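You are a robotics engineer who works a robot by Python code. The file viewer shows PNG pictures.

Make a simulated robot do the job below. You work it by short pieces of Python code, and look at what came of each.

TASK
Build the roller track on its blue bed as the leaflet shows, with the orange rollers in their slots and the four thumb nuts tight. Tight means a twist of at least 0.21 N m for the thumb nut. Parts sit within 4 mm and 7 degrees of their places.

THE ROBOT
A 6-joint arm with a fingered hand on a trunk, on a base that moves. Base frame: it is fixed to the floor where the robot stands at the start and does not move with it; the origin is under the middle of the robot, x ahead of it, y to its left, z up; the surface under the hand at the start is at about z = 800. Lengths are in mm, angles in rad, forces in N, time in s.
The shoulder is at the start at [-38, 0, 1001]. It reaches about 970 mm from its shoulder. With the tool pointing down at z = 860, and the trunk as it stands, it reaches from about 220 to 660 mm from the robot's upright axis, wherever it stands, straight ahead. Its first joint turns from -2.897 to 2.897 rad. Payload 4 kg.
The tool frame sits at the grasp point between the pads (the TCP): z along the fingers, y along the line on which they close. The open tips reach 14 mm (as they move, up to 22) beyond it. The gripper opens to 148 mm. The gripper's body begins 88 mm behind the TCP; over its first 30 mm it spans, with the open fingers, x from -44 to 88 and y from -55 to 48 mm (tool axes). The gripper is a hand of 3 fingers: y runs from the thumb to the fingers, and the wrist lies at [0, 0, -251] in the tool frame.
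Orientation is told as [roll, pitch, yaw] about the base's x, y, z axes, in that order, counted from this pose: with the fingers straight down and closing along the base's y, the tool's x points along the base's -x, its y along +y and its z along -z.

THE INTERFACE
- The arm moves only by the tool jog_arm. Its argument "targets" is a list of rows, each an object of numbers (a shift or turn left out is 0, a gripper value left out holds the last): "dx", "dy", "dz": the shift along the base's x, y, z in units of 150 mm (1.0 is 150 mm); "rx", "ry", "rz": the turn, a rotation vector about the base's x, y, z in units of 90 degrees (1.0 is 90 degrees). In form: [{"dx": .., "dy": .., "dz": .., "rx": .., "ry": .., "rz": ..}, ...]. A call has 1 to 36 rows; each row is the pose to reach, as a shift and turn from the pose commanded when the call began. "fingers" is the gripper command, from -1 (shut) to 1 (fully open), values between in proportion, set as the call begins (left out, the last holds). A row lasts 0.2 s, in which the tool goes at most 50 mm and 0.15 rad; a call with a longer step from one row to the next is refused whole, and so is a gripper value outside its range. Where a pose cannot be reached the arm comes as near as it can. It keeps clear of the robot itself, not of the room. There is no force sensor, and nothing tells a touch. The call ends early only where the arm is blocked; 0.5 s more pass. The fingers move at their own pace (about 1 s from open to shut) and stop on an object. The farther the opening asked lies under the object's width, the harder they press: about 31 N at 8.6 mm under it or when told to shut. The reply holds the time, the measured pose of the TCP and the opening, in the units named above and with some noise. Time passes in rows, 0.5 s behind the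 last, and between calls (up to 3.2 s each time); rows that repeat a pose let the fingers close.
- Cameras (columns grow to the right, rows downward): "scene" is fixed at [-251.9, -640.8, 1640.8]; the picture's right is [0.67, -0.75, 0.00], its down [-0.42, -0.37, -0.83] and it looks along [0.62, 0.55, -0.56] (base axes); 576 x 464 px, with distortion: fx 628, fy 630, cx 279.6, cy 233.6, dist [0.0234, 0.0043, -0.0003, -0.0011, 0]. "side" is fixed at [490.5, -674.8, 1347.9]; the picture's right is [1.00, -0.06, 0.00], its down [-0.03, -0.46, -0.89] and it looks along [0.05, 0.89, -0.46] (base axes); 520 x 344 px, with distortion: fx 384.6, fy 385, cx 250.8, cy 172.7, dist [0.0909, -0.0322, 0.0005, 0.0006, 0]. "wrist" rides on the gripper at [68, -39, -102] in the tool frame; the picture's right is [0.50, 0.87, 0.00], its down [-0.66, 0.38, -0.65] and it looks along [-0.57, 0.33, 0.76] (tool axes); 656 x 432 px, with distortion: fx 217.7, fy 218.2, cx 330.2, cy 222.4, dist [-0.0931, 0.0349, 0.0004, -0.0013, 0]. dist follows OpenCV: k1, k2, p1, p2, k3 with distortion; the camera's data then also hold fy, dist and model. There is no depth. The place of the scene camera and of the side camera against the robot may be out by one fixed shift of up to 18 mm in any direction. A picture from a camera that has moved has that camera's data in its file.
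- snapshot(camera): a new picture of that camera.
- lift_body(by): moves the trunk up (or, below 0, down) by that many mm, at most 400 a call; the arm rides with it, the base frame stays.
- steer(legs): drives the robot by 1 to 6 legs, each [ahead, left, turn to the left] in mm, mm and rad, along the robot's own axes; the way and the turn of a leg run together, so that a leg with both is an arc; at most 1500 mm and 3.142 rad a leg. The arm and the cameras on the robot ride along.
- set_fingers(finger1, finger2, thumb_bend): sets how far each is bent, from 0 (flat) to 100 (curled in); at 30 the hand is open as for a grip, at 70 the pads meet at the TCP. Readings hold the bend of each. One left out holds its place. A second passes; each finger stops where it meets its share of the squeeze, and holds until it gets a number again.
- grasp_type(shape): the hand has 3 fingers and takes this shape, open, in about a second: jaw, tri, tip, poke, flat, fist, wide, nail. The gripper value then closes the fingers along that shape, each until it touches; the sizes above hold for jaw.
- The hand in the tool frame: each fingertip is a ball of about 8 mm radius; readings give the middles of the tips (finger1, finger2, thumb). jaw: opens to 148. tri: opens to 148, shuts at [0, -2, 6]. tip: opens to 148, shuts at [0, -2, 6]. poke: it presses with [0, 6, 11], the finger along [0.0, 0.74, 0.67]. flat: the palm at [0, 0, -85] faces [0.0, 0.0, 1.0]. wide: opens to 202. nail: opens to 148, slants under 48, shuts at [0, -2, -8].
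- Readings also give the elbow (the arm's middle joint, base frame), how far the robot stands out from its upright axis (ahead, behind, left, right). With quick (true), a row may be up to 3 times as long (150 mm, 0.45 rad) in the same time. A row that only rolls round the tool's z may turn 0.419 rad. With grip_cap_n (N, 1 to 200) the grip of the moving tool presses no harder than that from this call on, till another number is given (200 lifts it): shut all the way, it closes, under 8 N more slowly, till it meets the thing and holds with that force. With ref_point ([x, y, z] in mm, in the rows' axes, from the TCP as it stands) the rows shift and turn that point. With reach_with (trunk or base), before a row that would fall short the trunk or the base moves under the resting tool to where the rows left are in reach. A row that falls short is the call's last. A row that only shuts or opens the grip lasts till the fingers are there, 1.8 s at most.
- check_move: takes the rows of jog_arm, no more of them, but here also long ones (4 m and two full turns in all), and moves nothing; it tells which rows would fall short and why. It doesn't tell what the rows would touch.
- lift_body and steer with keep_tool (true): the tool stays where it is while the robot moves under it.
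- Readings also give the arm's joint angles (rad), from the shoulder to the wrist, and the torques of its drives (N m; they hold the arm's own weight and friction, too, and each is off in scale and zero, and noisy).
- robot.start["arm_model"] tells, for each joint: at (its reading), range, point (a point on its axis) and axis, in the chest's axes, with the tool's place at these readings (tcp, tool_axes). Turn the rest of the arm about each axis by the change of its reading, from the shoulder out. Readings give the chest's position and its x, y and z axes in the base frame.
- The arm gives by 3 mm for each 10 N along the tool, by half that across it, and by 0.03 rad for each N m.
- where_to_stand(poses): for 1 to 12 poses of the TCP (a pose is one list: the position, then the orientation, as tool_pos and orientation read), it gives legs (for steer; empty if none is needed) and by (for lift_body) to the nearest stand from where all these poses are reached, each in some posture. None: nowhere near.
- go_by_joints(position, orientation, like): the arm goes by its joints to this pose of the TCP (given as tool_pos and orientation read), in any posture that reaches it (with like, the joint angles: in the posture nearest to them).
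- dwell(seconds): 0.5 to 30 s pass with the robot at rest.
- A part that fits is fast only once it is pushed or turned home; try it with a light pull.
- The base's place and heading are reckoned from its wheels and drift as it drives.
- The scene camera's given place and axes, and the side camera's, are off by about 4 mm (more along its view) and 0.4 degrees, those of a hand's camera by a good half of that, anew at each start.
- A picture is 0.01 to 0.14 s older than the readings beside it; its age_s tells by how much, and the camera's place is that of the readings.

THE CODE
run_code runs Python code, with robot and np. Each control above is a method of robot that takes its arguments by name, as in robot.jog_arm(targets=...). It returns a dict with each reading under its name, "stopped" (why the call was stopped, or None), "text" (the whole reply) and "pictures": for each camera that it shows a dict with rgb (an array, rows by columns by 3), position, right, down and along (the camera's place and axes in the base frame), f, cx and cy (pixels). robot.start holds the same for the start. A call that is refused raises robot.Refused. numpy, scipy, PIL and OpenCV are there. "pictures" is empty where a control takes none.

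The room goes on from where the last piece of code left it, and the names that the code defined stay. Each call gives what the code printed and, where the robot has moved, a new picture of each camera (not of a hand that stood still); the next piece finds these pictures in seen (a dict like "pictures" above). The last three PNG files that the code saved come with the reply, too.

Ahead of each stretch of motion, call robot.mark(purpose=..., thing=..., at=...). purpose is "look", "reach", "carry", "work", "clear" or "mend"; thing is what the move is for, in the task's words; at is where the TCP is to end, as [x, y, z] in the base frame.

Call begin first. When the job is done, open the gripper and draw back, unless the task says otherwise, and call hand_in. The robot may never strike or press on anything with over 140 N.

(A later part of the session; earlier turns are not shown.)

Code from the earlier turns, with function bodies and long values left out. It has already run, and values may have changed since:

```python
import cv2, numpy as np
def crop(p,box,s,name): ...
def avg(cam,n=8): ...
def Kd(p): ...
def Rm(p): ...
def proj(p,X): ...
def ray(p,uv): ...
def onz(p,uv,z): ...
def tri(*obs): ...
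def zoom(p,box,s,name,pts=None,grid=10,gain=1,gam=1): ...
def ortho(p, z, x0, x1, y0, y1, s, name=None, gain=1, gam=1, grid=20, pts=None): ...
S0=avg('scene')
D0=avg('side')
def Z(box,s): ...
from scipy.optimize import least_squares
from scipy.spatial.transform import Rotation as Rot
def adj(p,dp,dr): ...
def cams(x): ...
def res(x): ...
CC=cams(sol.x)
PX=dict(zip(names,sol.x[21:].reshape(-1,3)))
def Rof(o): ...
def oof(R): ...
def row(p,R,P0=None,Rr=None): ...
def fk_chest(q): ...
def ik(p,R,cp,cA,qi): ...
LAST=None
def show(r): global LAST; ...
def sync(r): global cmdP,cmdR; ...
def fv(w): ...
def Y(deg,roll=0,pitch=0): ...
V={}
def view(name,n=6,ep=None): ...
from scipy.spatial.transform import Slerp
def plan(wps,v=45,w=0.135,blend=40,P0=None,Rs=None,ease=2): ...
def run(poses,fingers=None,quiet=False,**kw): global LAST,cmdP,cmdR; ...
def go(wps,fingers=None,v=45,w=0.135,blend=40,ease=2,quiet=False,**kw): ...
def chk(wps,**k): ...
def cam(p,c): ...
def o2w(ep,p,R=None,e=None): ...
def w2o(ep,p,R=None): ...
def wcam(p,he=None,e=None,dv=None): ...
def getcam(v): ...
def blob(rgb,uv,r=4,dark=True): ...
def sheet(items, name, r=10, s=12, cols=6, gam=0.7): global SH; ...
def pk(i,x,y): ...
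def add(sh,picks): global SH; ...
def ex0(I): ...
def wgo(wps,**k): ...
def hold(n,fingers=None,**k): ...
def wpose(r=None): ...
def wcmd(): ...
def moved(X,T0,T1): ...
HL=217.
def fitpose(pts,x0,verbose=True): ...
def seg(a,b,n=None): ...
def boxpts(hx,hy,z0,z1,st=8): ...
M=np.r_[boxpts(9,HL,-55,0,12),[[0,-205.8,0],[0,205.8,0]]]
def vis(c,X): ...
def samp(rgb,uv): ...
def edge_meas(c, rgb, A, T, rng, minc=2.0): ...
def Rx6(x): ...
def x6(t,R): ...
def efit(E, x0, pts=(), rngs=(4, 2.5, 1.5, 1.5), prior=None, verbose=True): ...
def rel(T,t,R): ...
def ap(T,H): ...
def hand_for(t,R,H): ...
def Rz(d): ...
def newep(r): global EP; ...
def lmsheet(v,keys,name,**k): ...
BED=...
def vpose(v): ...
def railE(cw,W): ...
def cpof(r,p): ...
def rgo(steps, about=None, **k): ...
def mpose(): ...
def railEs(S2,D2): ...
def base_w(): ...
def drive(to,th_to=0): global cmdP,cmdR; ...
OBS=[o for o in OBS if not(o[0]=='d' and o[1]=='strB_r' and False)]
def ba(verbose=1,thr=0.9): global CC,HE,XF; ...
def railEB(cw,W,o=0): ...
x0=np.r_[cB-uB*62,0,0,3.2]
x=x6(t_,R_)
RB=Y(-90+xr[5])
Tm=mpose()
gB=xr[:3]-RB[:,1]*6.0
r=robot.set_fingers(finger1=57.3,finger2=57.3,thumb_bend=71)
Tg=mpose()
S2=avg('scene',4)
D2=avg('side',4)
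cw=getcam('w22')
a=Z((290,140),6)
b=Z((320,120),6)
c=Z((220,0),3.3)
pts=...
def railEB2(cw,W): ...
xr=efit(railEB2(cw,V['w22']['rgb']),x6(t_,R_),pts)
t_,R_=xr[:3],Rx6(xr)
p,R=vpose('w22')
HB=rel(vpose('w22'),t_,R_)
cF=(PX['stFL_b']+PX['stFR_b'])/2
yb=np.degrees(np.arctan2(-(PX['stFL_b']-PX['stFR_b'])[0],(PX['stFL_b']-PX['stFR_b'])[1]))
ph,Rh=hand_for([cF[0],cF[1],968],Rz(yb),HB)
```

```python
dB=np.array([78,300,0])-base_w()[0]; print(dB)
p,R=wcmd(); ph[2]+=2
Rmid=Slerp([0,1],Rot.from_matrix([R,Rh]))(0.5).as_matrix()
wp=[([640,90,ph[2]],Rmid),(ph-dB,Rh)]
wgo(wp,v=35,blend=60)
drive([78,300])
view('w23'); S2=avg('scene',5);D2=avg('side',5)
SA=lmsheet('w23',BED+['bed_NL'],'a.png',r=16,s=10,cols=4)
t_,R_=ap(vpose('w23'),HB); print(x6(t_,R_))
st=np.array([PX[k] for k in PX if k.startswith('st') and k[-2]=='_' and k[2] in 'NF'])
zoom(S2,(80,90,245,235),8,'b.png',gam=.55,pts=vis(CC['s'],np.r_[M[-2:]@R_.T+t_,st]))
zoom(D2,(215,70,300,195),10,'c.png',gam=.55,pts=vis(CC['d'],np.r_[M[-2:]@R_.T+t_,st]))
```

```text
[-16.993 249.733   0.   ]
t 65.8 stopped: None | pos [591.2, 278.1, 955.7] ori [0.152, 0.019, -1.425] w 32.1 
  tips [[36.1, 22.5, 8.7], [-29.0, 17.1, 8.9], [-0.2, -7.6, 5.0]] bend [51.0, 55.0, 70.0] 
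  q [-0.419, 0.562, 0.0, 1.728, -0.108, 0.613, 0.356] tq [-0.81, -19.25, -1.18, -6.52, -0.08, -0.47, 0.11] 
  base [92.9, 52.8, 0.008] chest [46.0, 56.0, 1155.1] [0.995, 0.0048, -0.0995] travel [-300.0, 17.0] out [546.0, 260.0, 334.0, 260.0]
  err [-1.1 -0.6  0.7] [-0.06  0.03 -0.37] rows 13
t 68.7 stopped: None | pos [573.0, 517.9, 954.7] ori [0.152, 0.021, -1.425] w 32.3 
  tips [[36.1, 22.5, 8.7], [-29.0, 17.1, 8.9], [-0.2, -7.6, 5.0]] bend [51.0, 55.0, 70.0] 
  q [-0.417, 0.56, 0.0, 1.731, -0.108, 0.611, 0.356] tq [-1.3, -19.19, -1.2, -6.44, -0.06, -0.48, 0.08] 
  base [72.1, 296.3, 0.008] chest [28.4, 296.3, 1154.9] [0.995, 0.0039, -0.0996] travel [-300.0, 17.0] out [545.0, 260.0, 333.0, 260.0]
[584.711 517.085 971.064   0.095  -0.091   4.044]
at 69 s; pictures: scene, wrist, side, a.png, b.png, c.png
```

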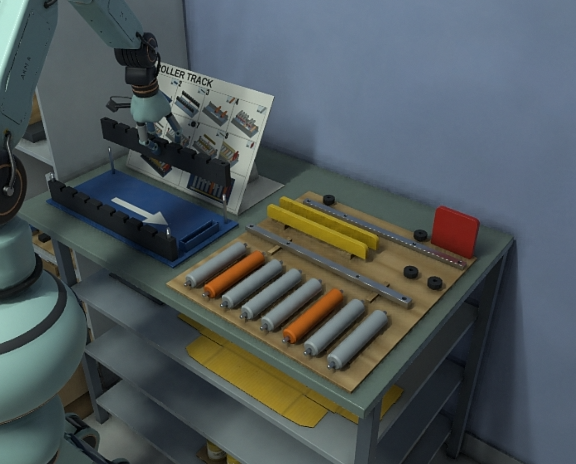

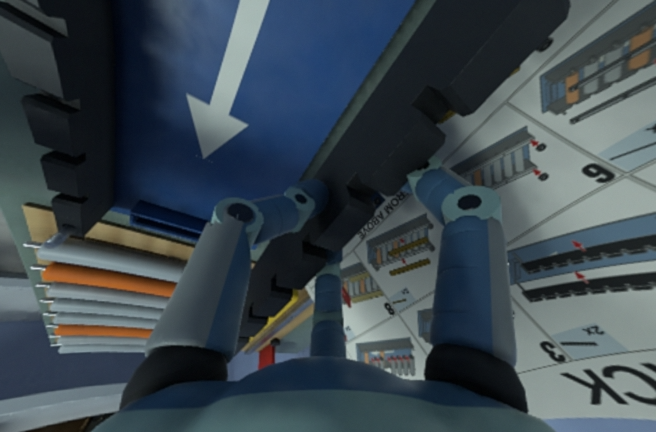

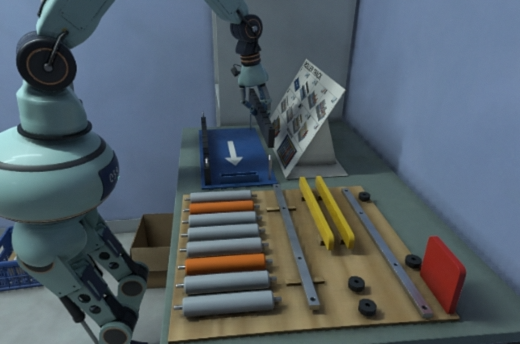

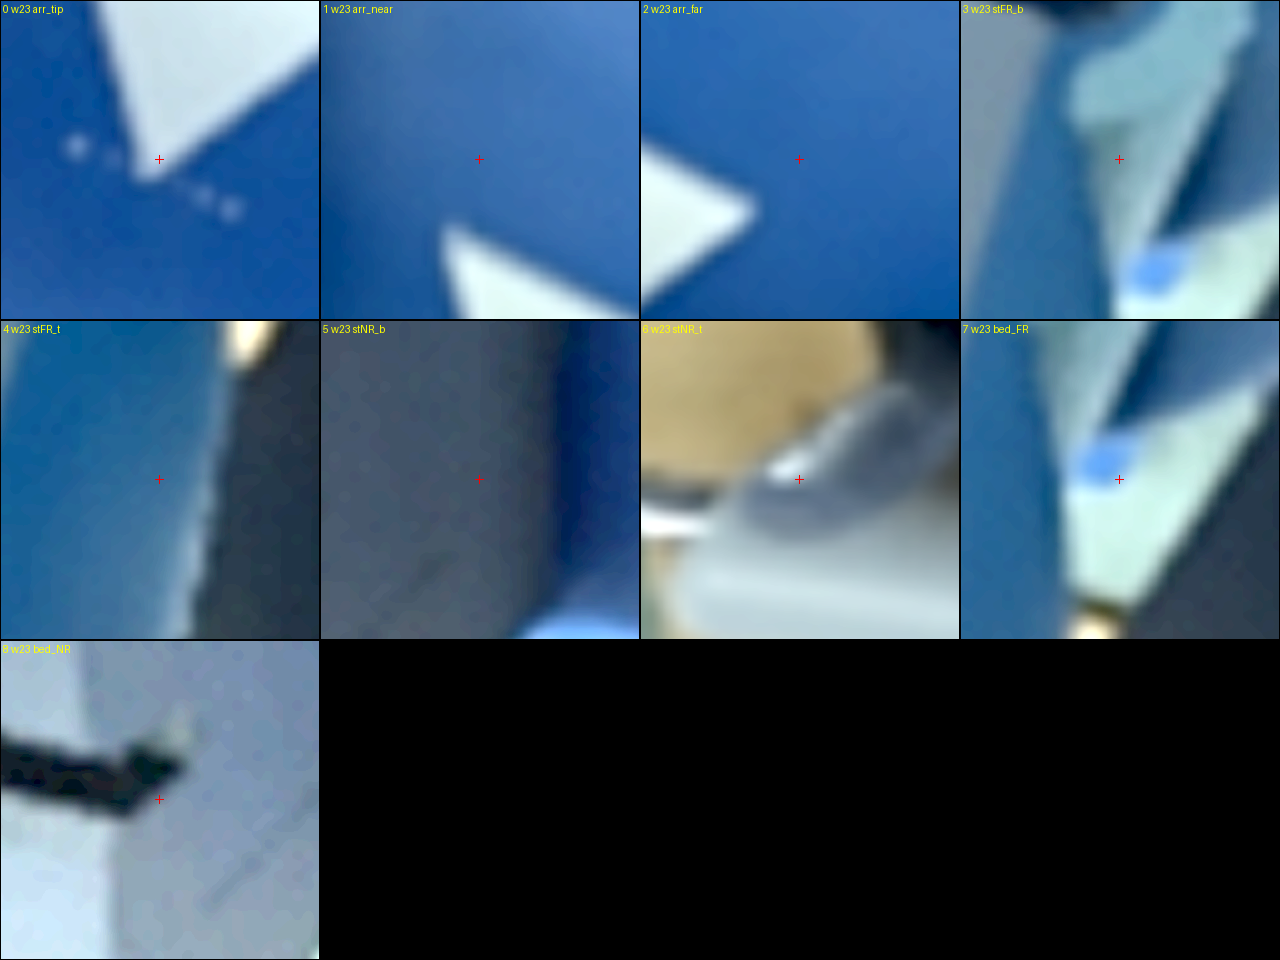

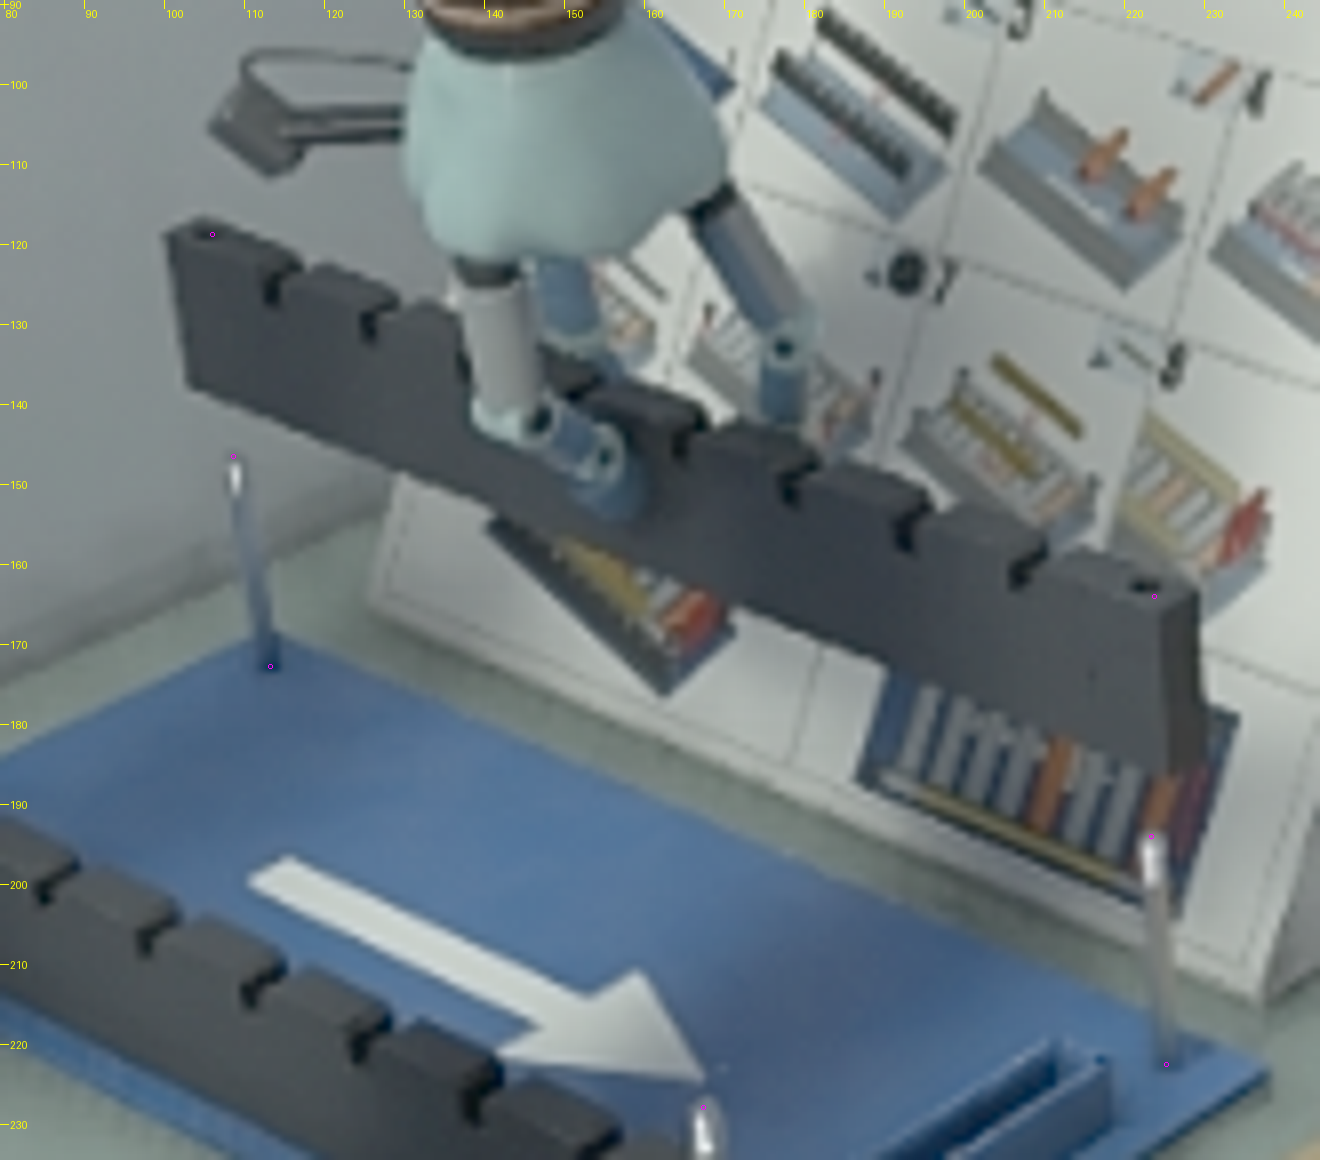

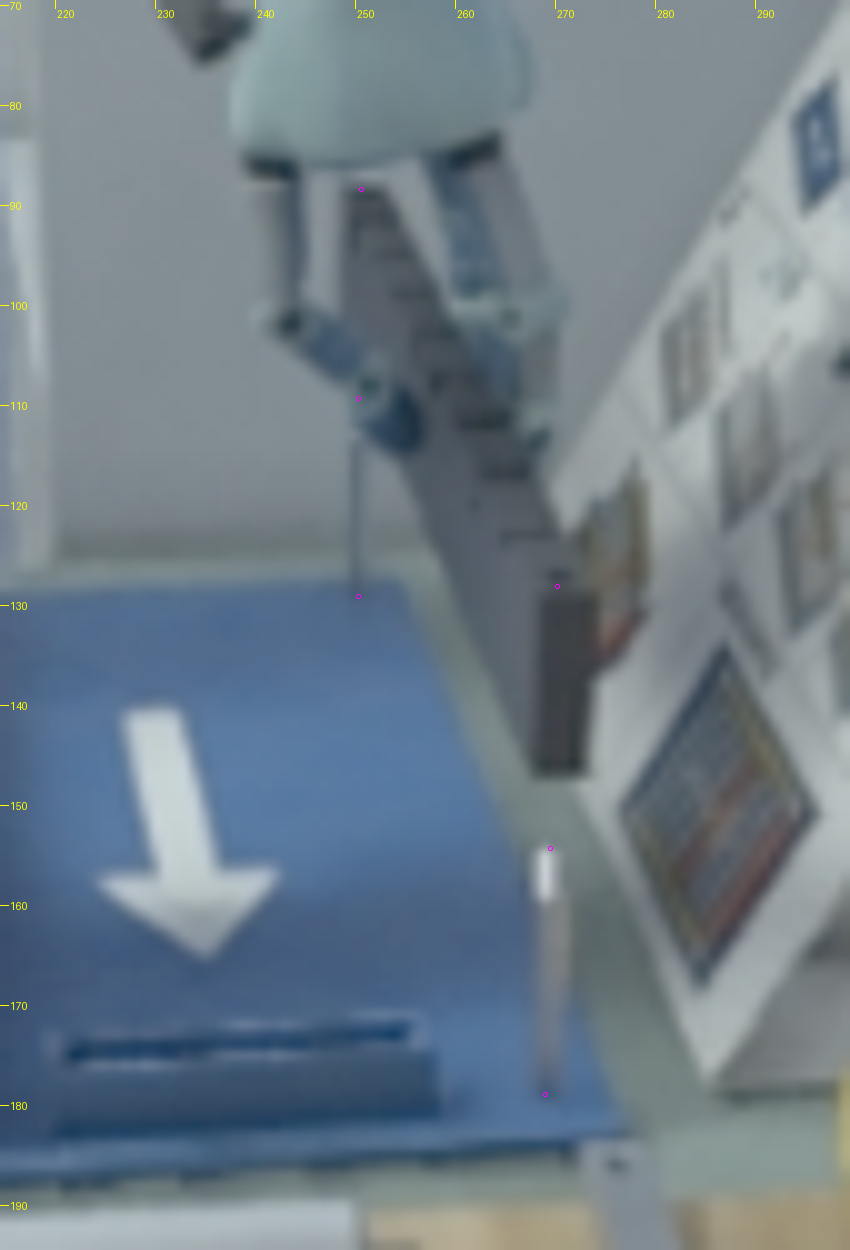

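```python
add(SA,{0:(140,187),1:(441,216),2:(768,211)})
SH=SA; OBS.append(('w23','stNR_t',pk(6,782,512),1.0)); OBS.append(('w23','bed_FR',pk(7,1120,492),.7))
ba(0)
a=Z((80,90),8);b=Z((215,70),10)
cw=getcam('w23'); t_,R_=ap(vpose('w23'),HB); print('pred',x6(t_,R_))
xr=efit(railEB2(cw,V['w23']['rgb']),x6(t_,R_),prior=[2,2,2,2,1,1])
def railEsB(S2,D2): return [(CC['s'],S2['rgb'],[-9,-195,-55],[-9,-60,-55]),(CC['s'],S2['rgb'],[-9,60,-55],[-9,195,-55]),(CC['s'],S2['rgb'],[9,-HL,-5],[9,-HL,-30]),(CC['s'],S2['rgb'],[-9,-HL,-5],[-9,-HL,-50]),(CC['s'],S2['rgb'],[-9,HL,-5],[-9,HL,-50]),(CC['s'],S2['rgb'],[9,-210,0],[9,-175,0]),(CC['s'],S2['rgb'],[9,175,0],[9,210,0]),
(CC['d'],D2['rgb'],[-9,-HL,-5],[-9,-HL,-50]),(CC['d'],D2['rgb'],[9,-HL,-25],[9,-HL,-50]),(CC['d'],D2['rgb'],[-9,-190,-55],[-9,-20,-55]),(CC['d'],D2['rgb'],[-9,HL,-5],[-9,HL,-50]),(CC['d'],D2['rgb'],[9,60,0],[9,210,0]),(CC['d'],D2['rgb'],[-6,-HL,-55],[6,-HL,-55])]
ph_=[(CC['s'],[0,-205.8,0],a(1145,585)),(CC['s'],[0,205.8,0],a(203,235))]
xf=efit(railEsB(S2,D2),xr,ph_,prior=[4,4,4,1,1,1])
def offs(x,keys=('stFR_t','stFL_t'),h=55): return [np.round(Rx6(x)@[0,s*205.8,-h]+x[:3]-PX[k],1) for s,k in zip((-1,1),keys)]
for x in(xr,xf): print(offs(x))
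zoom(V['w23'],(340,0,656,432),3.3,'a.png',gam=.9,grid=0)
```

```text
cost 87.81280318345412 HE [1.345 0.455 0.352] [-0.004  0.332  0.107]
EP {1: ([1.3, -4.0], -0.19), 2: ([4.1, 2.1], -0.14), 3: ([2.2, -2.5], -0.35), 4: ([4.4, 3.7], -0.38)}
  big w0 railB_L [-1.4 -0.3]
  big w0 nut1 [0.  1.2]
  big w1 stNR_t [-1.   0.7]
  big w2 arr_tip [-1.2  0.1]
  big w2 stFR_b [1.1 0.2]
  big w12 arr_near [1.1 0.3]
  big w12 stFL_b [ 1.1 -0.3]
  big w12 stNL_t [-0.1  1.9]
  big s bed_FL [-1.3 -0.2]
  big w23 bed_FR [-1.4  0.4]
pred [585.646 522.9   971.003   0.093  -0.099   4.012]
pose [585.82 523.   971.15   0.24  -0.29   4.05] sd [0.19 0.06 0.22 0.07 0.14 0.11]
 edges [(27, 0.0), (23, 0.0), (30, 0.0), (8, -0.2), (10, 0.1), (7, 0.1), (7, -0.1), (5, -0.0), (9, 0.0), (9, 0.0)]
pose [585.89 521.95 970.49   0.03  -0.37   4.22] sd [0.53 0.69 0.42 0.59 0.1  0.08]
 edges [(13, -0.0), (12, -0.1), (3, 0.0), (5, 0.2), (5, -0.0), (4, 0.2), (3, 0.0), (5, 0.1), (2, -0.4), (7, 0.0), (3, 0.5), (4, 0.1), (2, 0.1)]
 pts [[0.3, 0.3], [0.4, -0.2]]
[array([-0.1, -3.2, 28.2]), array([ 1.8, -3.2, 26.3])]
[array([ 0.8, -4.2, 27.9]), array([ 1.5, -4.4, 25.4])]
at 69 s; pictures: a.png
```

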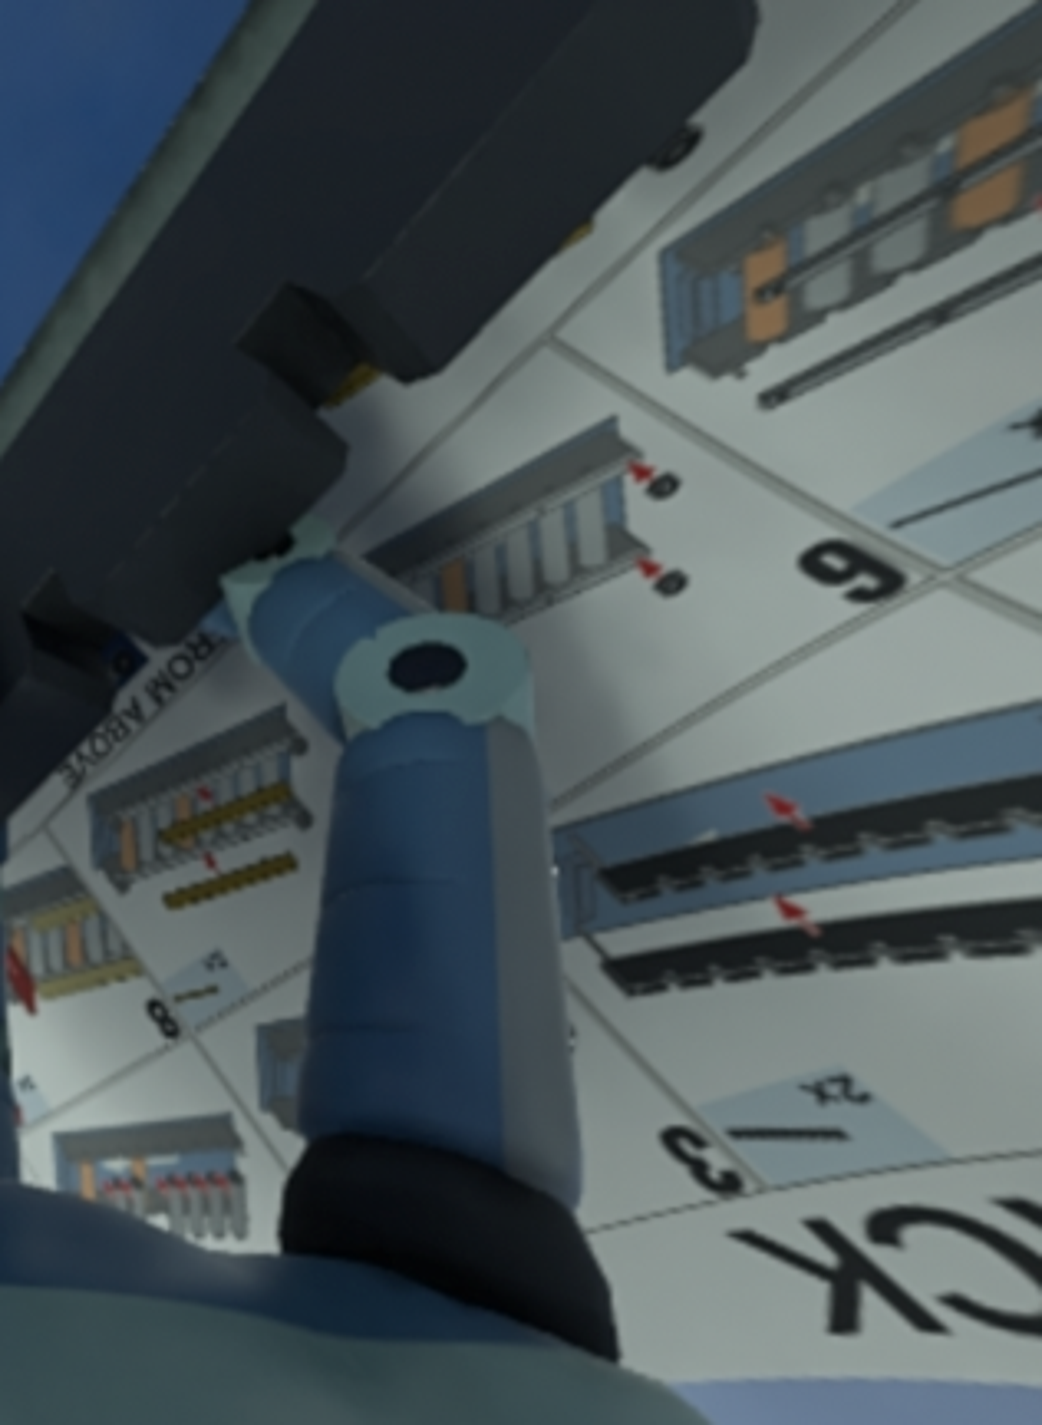

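```python
HB=rel(vpose('w23'),xr[:3],Rx6(xr))
rgo([([-1,3.7,-10],[0.33,-0.1,0.17]),([-1,3.7,-22],[0.33,-0.1,0.17])],about=xr[:3]-[0,0,55],v=9,blend=4)
def railcheck(v,H,Ef,Esf,keys,h=55,prior=[2,2,2,2,1,1]):
    global S2,D2
    view(v,4); S2=avg('scene',5);D2=avg('side',5)
    cw=getcam(v); t_,R_=ap(vpose(v),H); print('pred',x6(t_,R_))
    xr=efit(Ef(cw,V[v]['rgb']),x6(t_,R_),prior=prior)
    xf=efit(Esf(S2,D2),xr,prior=[4,4,4,1,1,1])
    for x in(xr,xf): print(offs(x,keys,h))
    return xr,xf
xr,xf=railcheck('w24',HB,railEB2,railEsB,('stFR_t','stFL_t'))
its=[]
for k,s in(('stFR_t',-1),('stFL_t',1)):
    for c,I in(('s',S2),('d',D2)):
        its.append((k+c,I['rgb'],proj(CC[c],PX[k]+[0,0,15]),proj(CC[c],np.array([PX[k]+[0,0,z] for z in(0,-20,-40,xf[2]-PX[k][2])]))))
sheet(its,'a.png',r=22,s=8,cols=4)
lmsheet('w24',BED[:3],'b.png',r=8,s=14,cols=5)
```

```text
t 70.1 stopped: None | pos [571.6, 522.4, 933.0] ori [0.159, 0.025, -1.424] w 32.3 
  tips [[36.1, 22.5, 8.7], [-29.0, 17.1, 8.9], [-0.2, -7.6, 5.0]] bend [51.0, 55.0, 70.0] 
  q [-0.421, 0.599, 0.0, 1.742, -0.113, 0.555, 0.367] tq [-1.21, -19.74, -1.23, -6.39, -0.16, -0.4, 0.14] 
  base [72.1, 296.7, 0.008] chest [28.1, 298.5, 1155.4] [0.995, 0.0038, -0.0995] travel [-300.0, 17.0] out [544.0, 260.0, 334.0, 260.0]
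  err [-0.9 -0.5 -1. ] [ 0.11 -0.31 -0.21] rows 5
pred [584.35  526.313 947.6    -0.134  -0.041   4.064]
pose [584.17 526.24 947.87  -0.22  -0.02   4.09] sd [0.17 0.06 0.21 0.07 0.12 0.1 ]
 edges [(27, 0.0), (23, 0.0), (27, 0.1), (9, -0.1), (9, 0.5), (7, 0.1), (7, -0.1), (5, -0.1), (9, 0.0), (9, -0.1)]
pose [584.73 525.88 947.66  -0.45  -0.08   4.23] sd [0.53 0.68 0.44 0.57 0.11 0.09]
 edges [(14, -0.0), (12, -0.0), (3, -0.2), (5, 0.1), (5, -0.1), (4, 0.2), (3, 0.0), (4, 0.1), (2, -0.1), (7, 0.0), (3, 0.4), (4, 0.1), (2, 0.2)]
[array([-1.2,  0.4,  4. ]), array([0.4, 0.3, 4. ])]
[array([ 0.1, -0. ,  4. ]), array([ 0.7, -0.2,  3.6])]
at 70 s; pictures: scene, wrist, side, a.png, b.png
```

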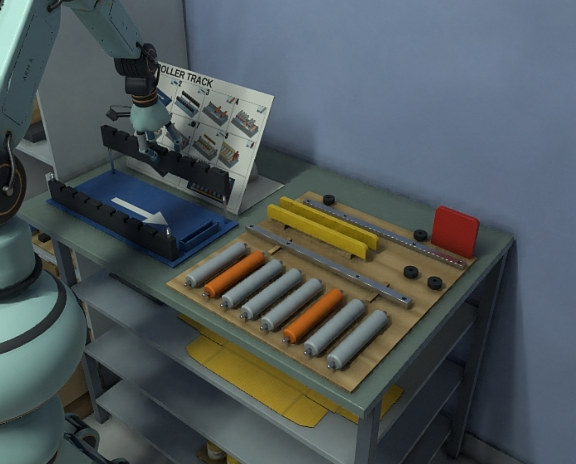

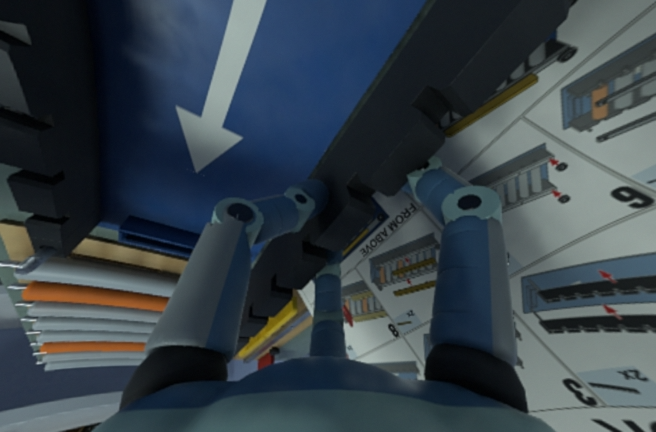

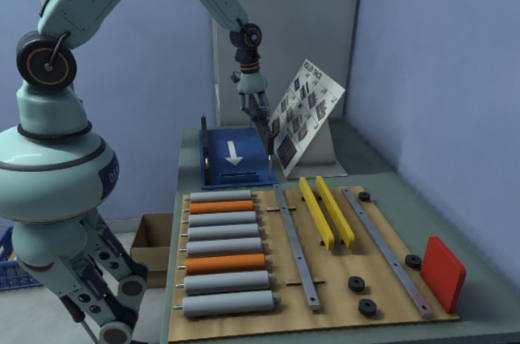

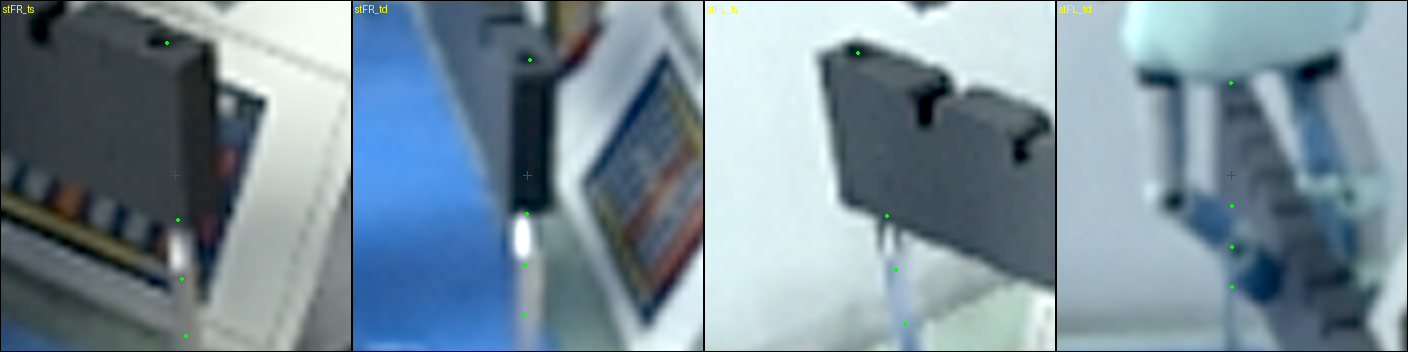

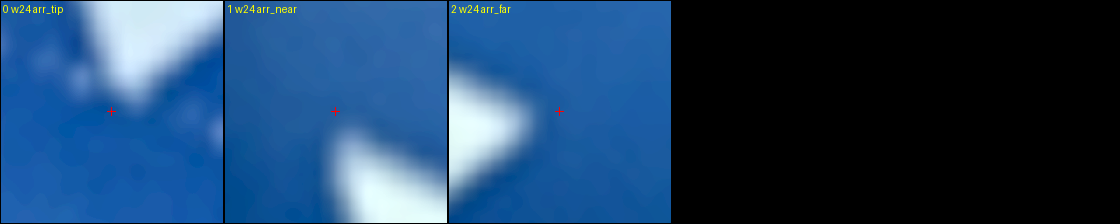

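```python
rgo([([0,0,-3],[0,0.2,0.12]),([0,0,-22],[0,0.2,0.12])],about=xr[:3]-[0,0,55],v=7,blend=2)
xr,xf=railcheck('w25',HB,railEB2,railEsB,('stFR_t','stFL_t'))
```

```text
t 71.7 stopped: None | pos [572.8, 522.7, 910.7] ori [0.155, 0.024, -1.418] w 32.3 
  tips [[35.6, 23.2, 8.4], [-29.0, 17.1, 8.9], [-0.2, -7.6, 5.0]] bend [51.0, 55.0, 70.0] 
  q [-0.415, 0.642, 0.0, 1.738, -0.11, 0.518, 0.356] tq [-1.61, -20.17, -1.32, -5.9, -0.22, -0.43, 0.19] 
  base [72.1, 296.7, 0.008] chest [28.1, 298.4, 1155.4] [0.995, 0.0038, -0.0995] travel [-300.0, 17.0] out [545.0, 260.0, 334.0, 260.0]
  err [ 0.1 -0.2 -1.3] [ 0.02 -0.29  0.02] rows 6
pred [585.045 527.183 926.098   0.151   0.13    4.283]
pose [584.99 527.2  926.45   0.06   0.09   4.43] sd [0.18 0.06 0.22 0.08 0.13 0.1 ]
 edges [(27, 0.0), (23, 0.0), (30, 0.1), (8, -0.3), (10, -0.1), (7, 0.1), (6, -0.1), (5, 0.2), (9, 0.0), (9, 0.1)]
pose [586.05 525.61 924.86  -0.11   0.3    4.68] sd [0.48 0.72 0.47 0.55 0.12 0.08]
 edges [(14, 0.3), (12, -0.1), (2, 0.1), (5, 0.1), (5, -0.1), (4, -0.1), (3, 0.2), (4, 0.0), (2, -0.5), (6, -0.1), (3, 0.2), (4, 0.0), (2, 0.7)]
[array([  0.6,   1.5, -17.8]), array([ -0.3,   1.2, -17. ])]
[array([  2.7,   0.2, -20.2]), array([  0.1,  -0.2, -17.9])]
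at 72 s; pictures: scene, wrist, side
```

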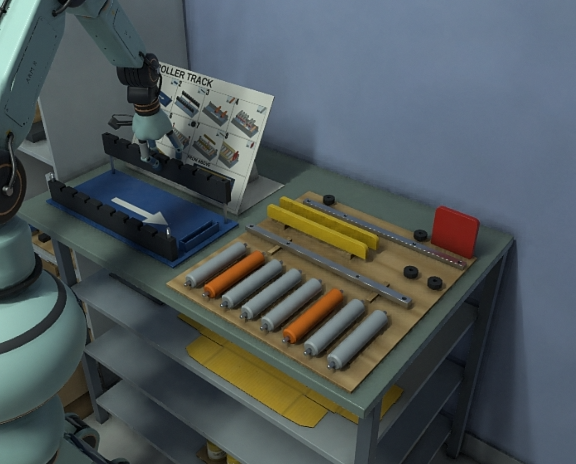

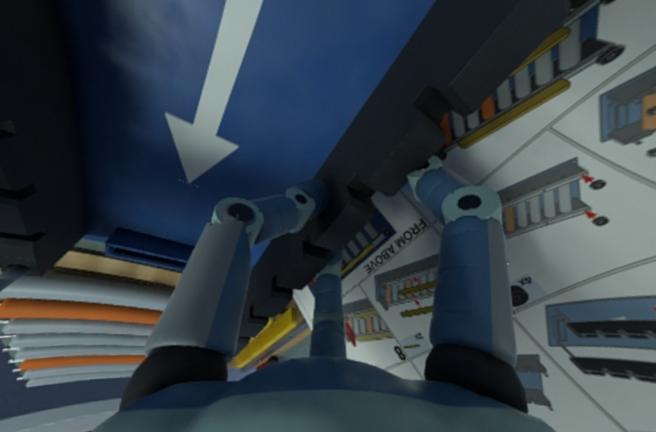

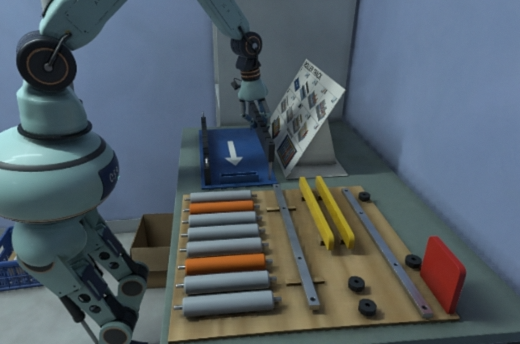

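```python
robot.mark(purpose='work',thing='far side rail',at=[579,523,847])
rgo([([-0.3,-0.5,-63.5],[0,0,0])],v=10)
xr,xf=railcheck('w26',HB,railEB2,railEsB,('stFR_t','stFL_t'))
zoom(S2,(40,120,250,275),6,'b.png',gam=.55)
```

```text
t 73.8 stopped: None | pos [571.2, 522.8, 847.0] ori [0.155, 0.029, -1.418] w 32.3 
  tips [[35.6, 23.2, 8.4], [-29.1, 17.8, 8.6], [-0.2, -7.6, 5.0]] bend [51.0, 55.0, 70.0] 
  q [-0.412, 0.763, 0.0, 1.735, -0.136, 0.4, 0.382] tq [-0.29, -19.26, -1.19, -4.55, -0.19, -0.14, 0.09] 
  base [72.1, 296.7, 0.008] chest [27.9, 298.4, 1155.5] [0.9951, 0.0038, -0.0993] travel [-300.0, 17.0] out [544.0, 260.0, 334.0, 260.0]
  err [-1.2  0.5 -1.5] [ 0.31 -0.25  0.02] rows 9
pred [584.122 526.746 864.125  -0.045   0.128   4.395]
pose [584.36 526.92 864.17  -0.37   0.07   4.4 ] sd [0.19 0.06 0.22 0.07 0.14 0.11]
 edges [(27, -0.0), (23, 0.0), (30, 0.1), (8, -1.1), (10, -0.1), (7, 0.2), (7, 0.0), (5, -0.1), (9, 0.0), (7, -0.1)]
pose [583.79 524.68 863.97  -0.19   0.16   4.61] sd [0.59 0.79 0.52 0.6  0.12 0.09]
 edges [(14, 0.1), (12, -0.0), (2, 0.0), (4, 0.1), (4, -0.1), (3, 0.1), (3, 0.0), (4, 0.1), (2, -0.2), (8, 0.0), (3, 0.5), (4, 0.1), (2, 0.1)]
[array([  0.3,   1.2, -80. ]), array([ -0.4,   1. , -79.4])]
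[array([  0.3,  -0.9, -80.6]), array([ -1.9,  -1.2, -79.2])]
at 74 s; pictures: scene, wrist, side, b.png
```

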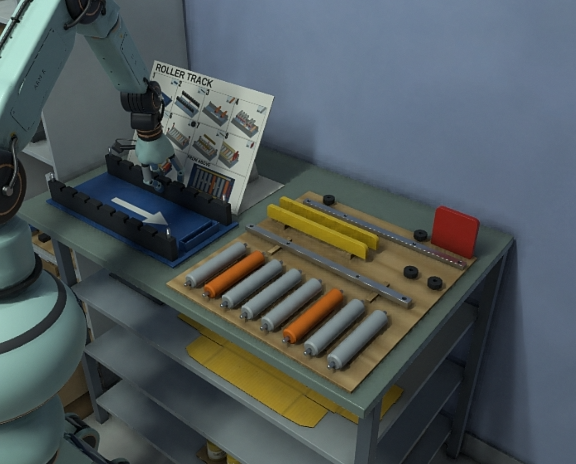

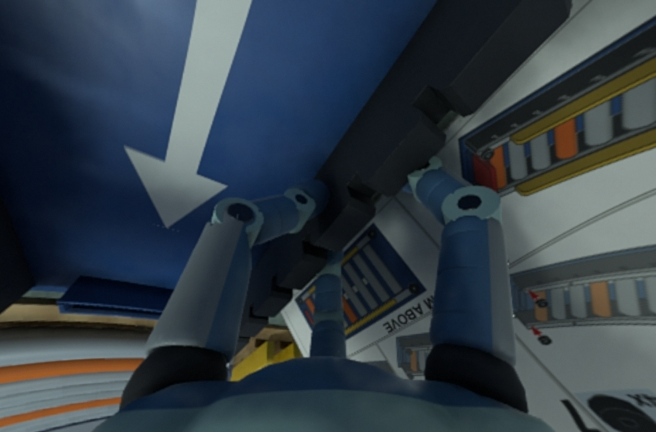

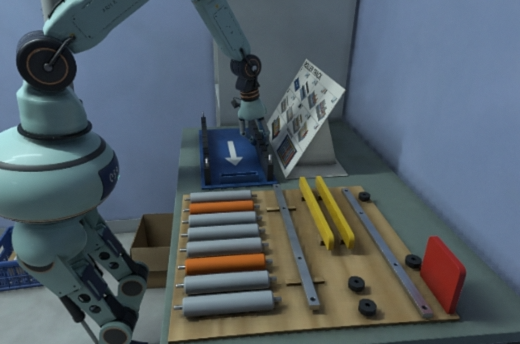

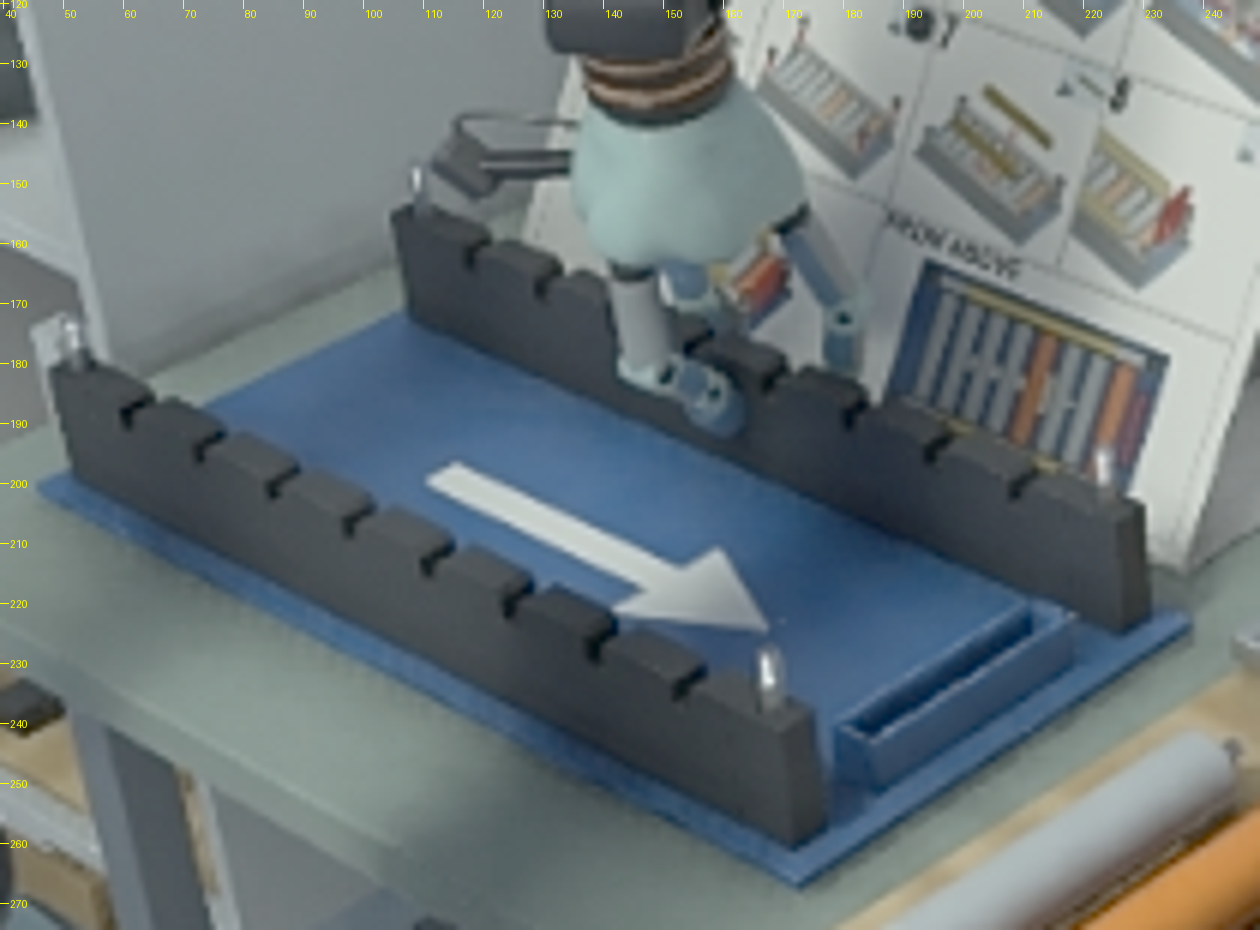

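```python
RR=16.; RL=79.
def cyl_axis(x):
    ya,pi=np.radians(x[3]),np.radians(x[4]); u=np.array([np.cos(ya)*np.cos(pi),np.sin(ya)*np.cos(pi),np.sin(pi)]); return np.array(x[:3]),u
def cyl_pts(c,x,kind,par,R=None):
    # kind 'sil': par=(side,s array) ; 'rim': par=(s,radius,angles about the camera-facing direction)
    A,u=cyl_axis(x); w=c['position']-A; w=w-(w@u)*u; d=np.linalg.norm(w); e1=w/d; e2=np.cross(u,e1)
    R=RR if R is None else R
    if kind=='sil':
        side,s=par; P=A+np.outer(s,u)+R*(R/d*e1+side*np.sqrt(1-R*R/d/d)*e2); return P,np.tile(u,(len(s),1))
    s,rad,an=par; an=np.radians(an); P=A+s*u+rad*(np.outer(np.cos(an),e1)+np.outer(np.sin(an),e2)); return P,-np.outer(np.sin(an),e1)+np.outer(np.cos(an),e2)
def cfit(E,x0,prior,rngs=(4,2.5,1.5,1.5),verbose=True,freeR=False,dbg=None):
    x=np.r_[x0[:5],RR]; xp=x.copy(); pr=np.r_[prior,3 if freeR else 1e-3]
    for rng in rngs:
        ms=[]
        for c,rgb,kind,par in E:
            P,T=cyl_pts(c,x,kind,par,x[5]); uv,n,ok=edge_meas(c,rgb,P,T,rng); ms.append((uv,n,ok))
        def parts(x): return [((proj(e[0],cyl_pts(e[0],x,e[2],e[3],x[5])[0])-m[0])*m[1]).sum(1)[m[2]] for e,m in zip(E,ms)]
        s=least_squares(lambda x:np.concatenate(parts(x)+[(x-xp)*.35/pr]),x,loss='cauchy',f_scale=.5); x=s.x
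    if verbose: print('cyl',np.round(x,2),[(len(p),round(float(np.median(p)),1)) if len(p) else 0 for p in parts(x)])
    return x
def cyl_draw(c,x):
    o=[cyl_pts(c,x,'sil',(sd,np.linspace(-RL,RL,17)))[0] for sd in(-1,1)]
    o+=[cyl_pts(c,x,'rim',(s,RR,np.arange(-80,81,20)))[0] for s in(-RL,RL)]
    A,u=cyl_axis(x); o.append(np.array([A+95*u,A-95*u])); return np.concatenate(o)
ys=[200,145.5,95,43,-9,-62.5,-112.5,-164]; xs=[462,466,467,470,472,475,477,479]
ROL=[]
for i in range(8):
    x0=np.array([xs[i],ys[i]+2,823.5,2.5,0]); E=[]
    for v in('w0','w1'):
        c=getcam(v); rgb=V[v]['rgb']
        if v=='w1' and i<2: continue
        E+=[(c,rgb,'sil',(sd,np.linspace(-65,65,14))) for sd in(-1,1)]
        E+=[(c,rgb,'rim',(RL-1,RR-.5,np.array([-55,-45,-35,35,45,55]))),(c,rgb,'rim',(-RL+1,RR-.5,np.array([-55,-45,-35,35,45,55])))]
    E+=[(CC['s'],S0['rgb'],'sil',(sd,np.linspace(-65,65,14))) for sd in(-1,1)]
    E+=[(CC['d'],D0['rgb'],'rim',(sg*(RL-.5),RR-.5,np.array([-55,-45,-35,35,45,55]))) for sg in(-1,1)]
    x=cfit(E,x0,[4,4,2,2,.1],rngs=(2.5,2,1.5,1.5),freeR=True); ROL.append(x)
c=getcam('w6'); zoom(V['w6'],(340,40,656,340),4.4,'a.png',gam=.6,pts=np.concatenate([vis(c,cyl_draw(c,x)) for x in ROL]),grid=20)
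c=getcam('w0'); zoom(V['w0'],(100,0,400,200),4.8,'b.png',gam=.6,pts=np.concatenate([vis(c,cyl_draw(c,x)) for x in ROL]),grid=20)
```

```text
cyl [458.29 201.54 823.71   2.8    0.02  15.47] [(14, -0.1), (14, 0.1), (6, 0.2), (6, -0.5), (14, 0.0), (14, -0.0), (6, 0.3), (5, 0.1)]
cyl [461.01 147.31 823.2    2.61  -0.    15.23] [(14, -0.2), (14, 0.7), (6, 0.3), (6, -0.6), (14, 0.2), (14, -0.2), (6, 0.5), (6, -0.0)]
cyl [463.82  97.04 823.82   2.56   0.01  15.77] [(14, -0.2), (14, 0.1), (6, 0.1), (4, -0.5), (14, 0.2), (9, 0.4), (6, -0.0), (5, -0.0), (14, 0.1), (14, -0.3), (6, 0.3), (5, 0.3)]
cyl [466.68  44.79 823.81   2.66   0.01  15.96] [(14, -0.1), (14, 0.0), (6, 0.4), (4, -0.3), (14, 0.2), (13, 0.5), (6, 0.0), (4, -0.3), (14, -0.1), (14, -0.3), (6, 0.2), (6, 0.6)]
cyl [468.72  -7.2  823.36   2.7    0.02  16.21] [(14, -0.0), (14, -0.2), (6, 0.8), (6, -0.6), (14, 0.1), (14, 0.4), (6, -0.1), (6, 0.3), (14, -0.1), (14, -0.2), (6, -0.3), (6, 0.6)]
cyl [471.51 -61.16 824.41   2.63   0.02  15.05] [(14, -0.2), (14, -0.1), (6, 0.3), (6, -0.3), (14, 0.2), (14, 0.7), (6, -0.3), (6, 0.3), (14, -0.1), (12, -1.0), (6, 0.1), (6, 0.0)]
cyl [ 473.93 -111.34  823.2     2.55    0.03   15.88] [(13, -0.6), (12, -0.1), (6, 0.6), 0, (14, 0.3), (14, 0.5), (6, -0.0), (6, -0.2), (14, -0.1), (14, -0.5), (6, 0.4), (6, 0.2)]
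cyl [ 477.2  -163.4   822.61    2.49    0.03   15.9 ] [(11, -0.4), (9, -0.1), (6, 0.2), 0, (14, 0.2), (13, 0.6), (6, -0.1), 0, (14, -0.1), (14, -0.3), (6, -0.2), (6, -0.3)]
at 74 s; pictures: a.png, b.png
```

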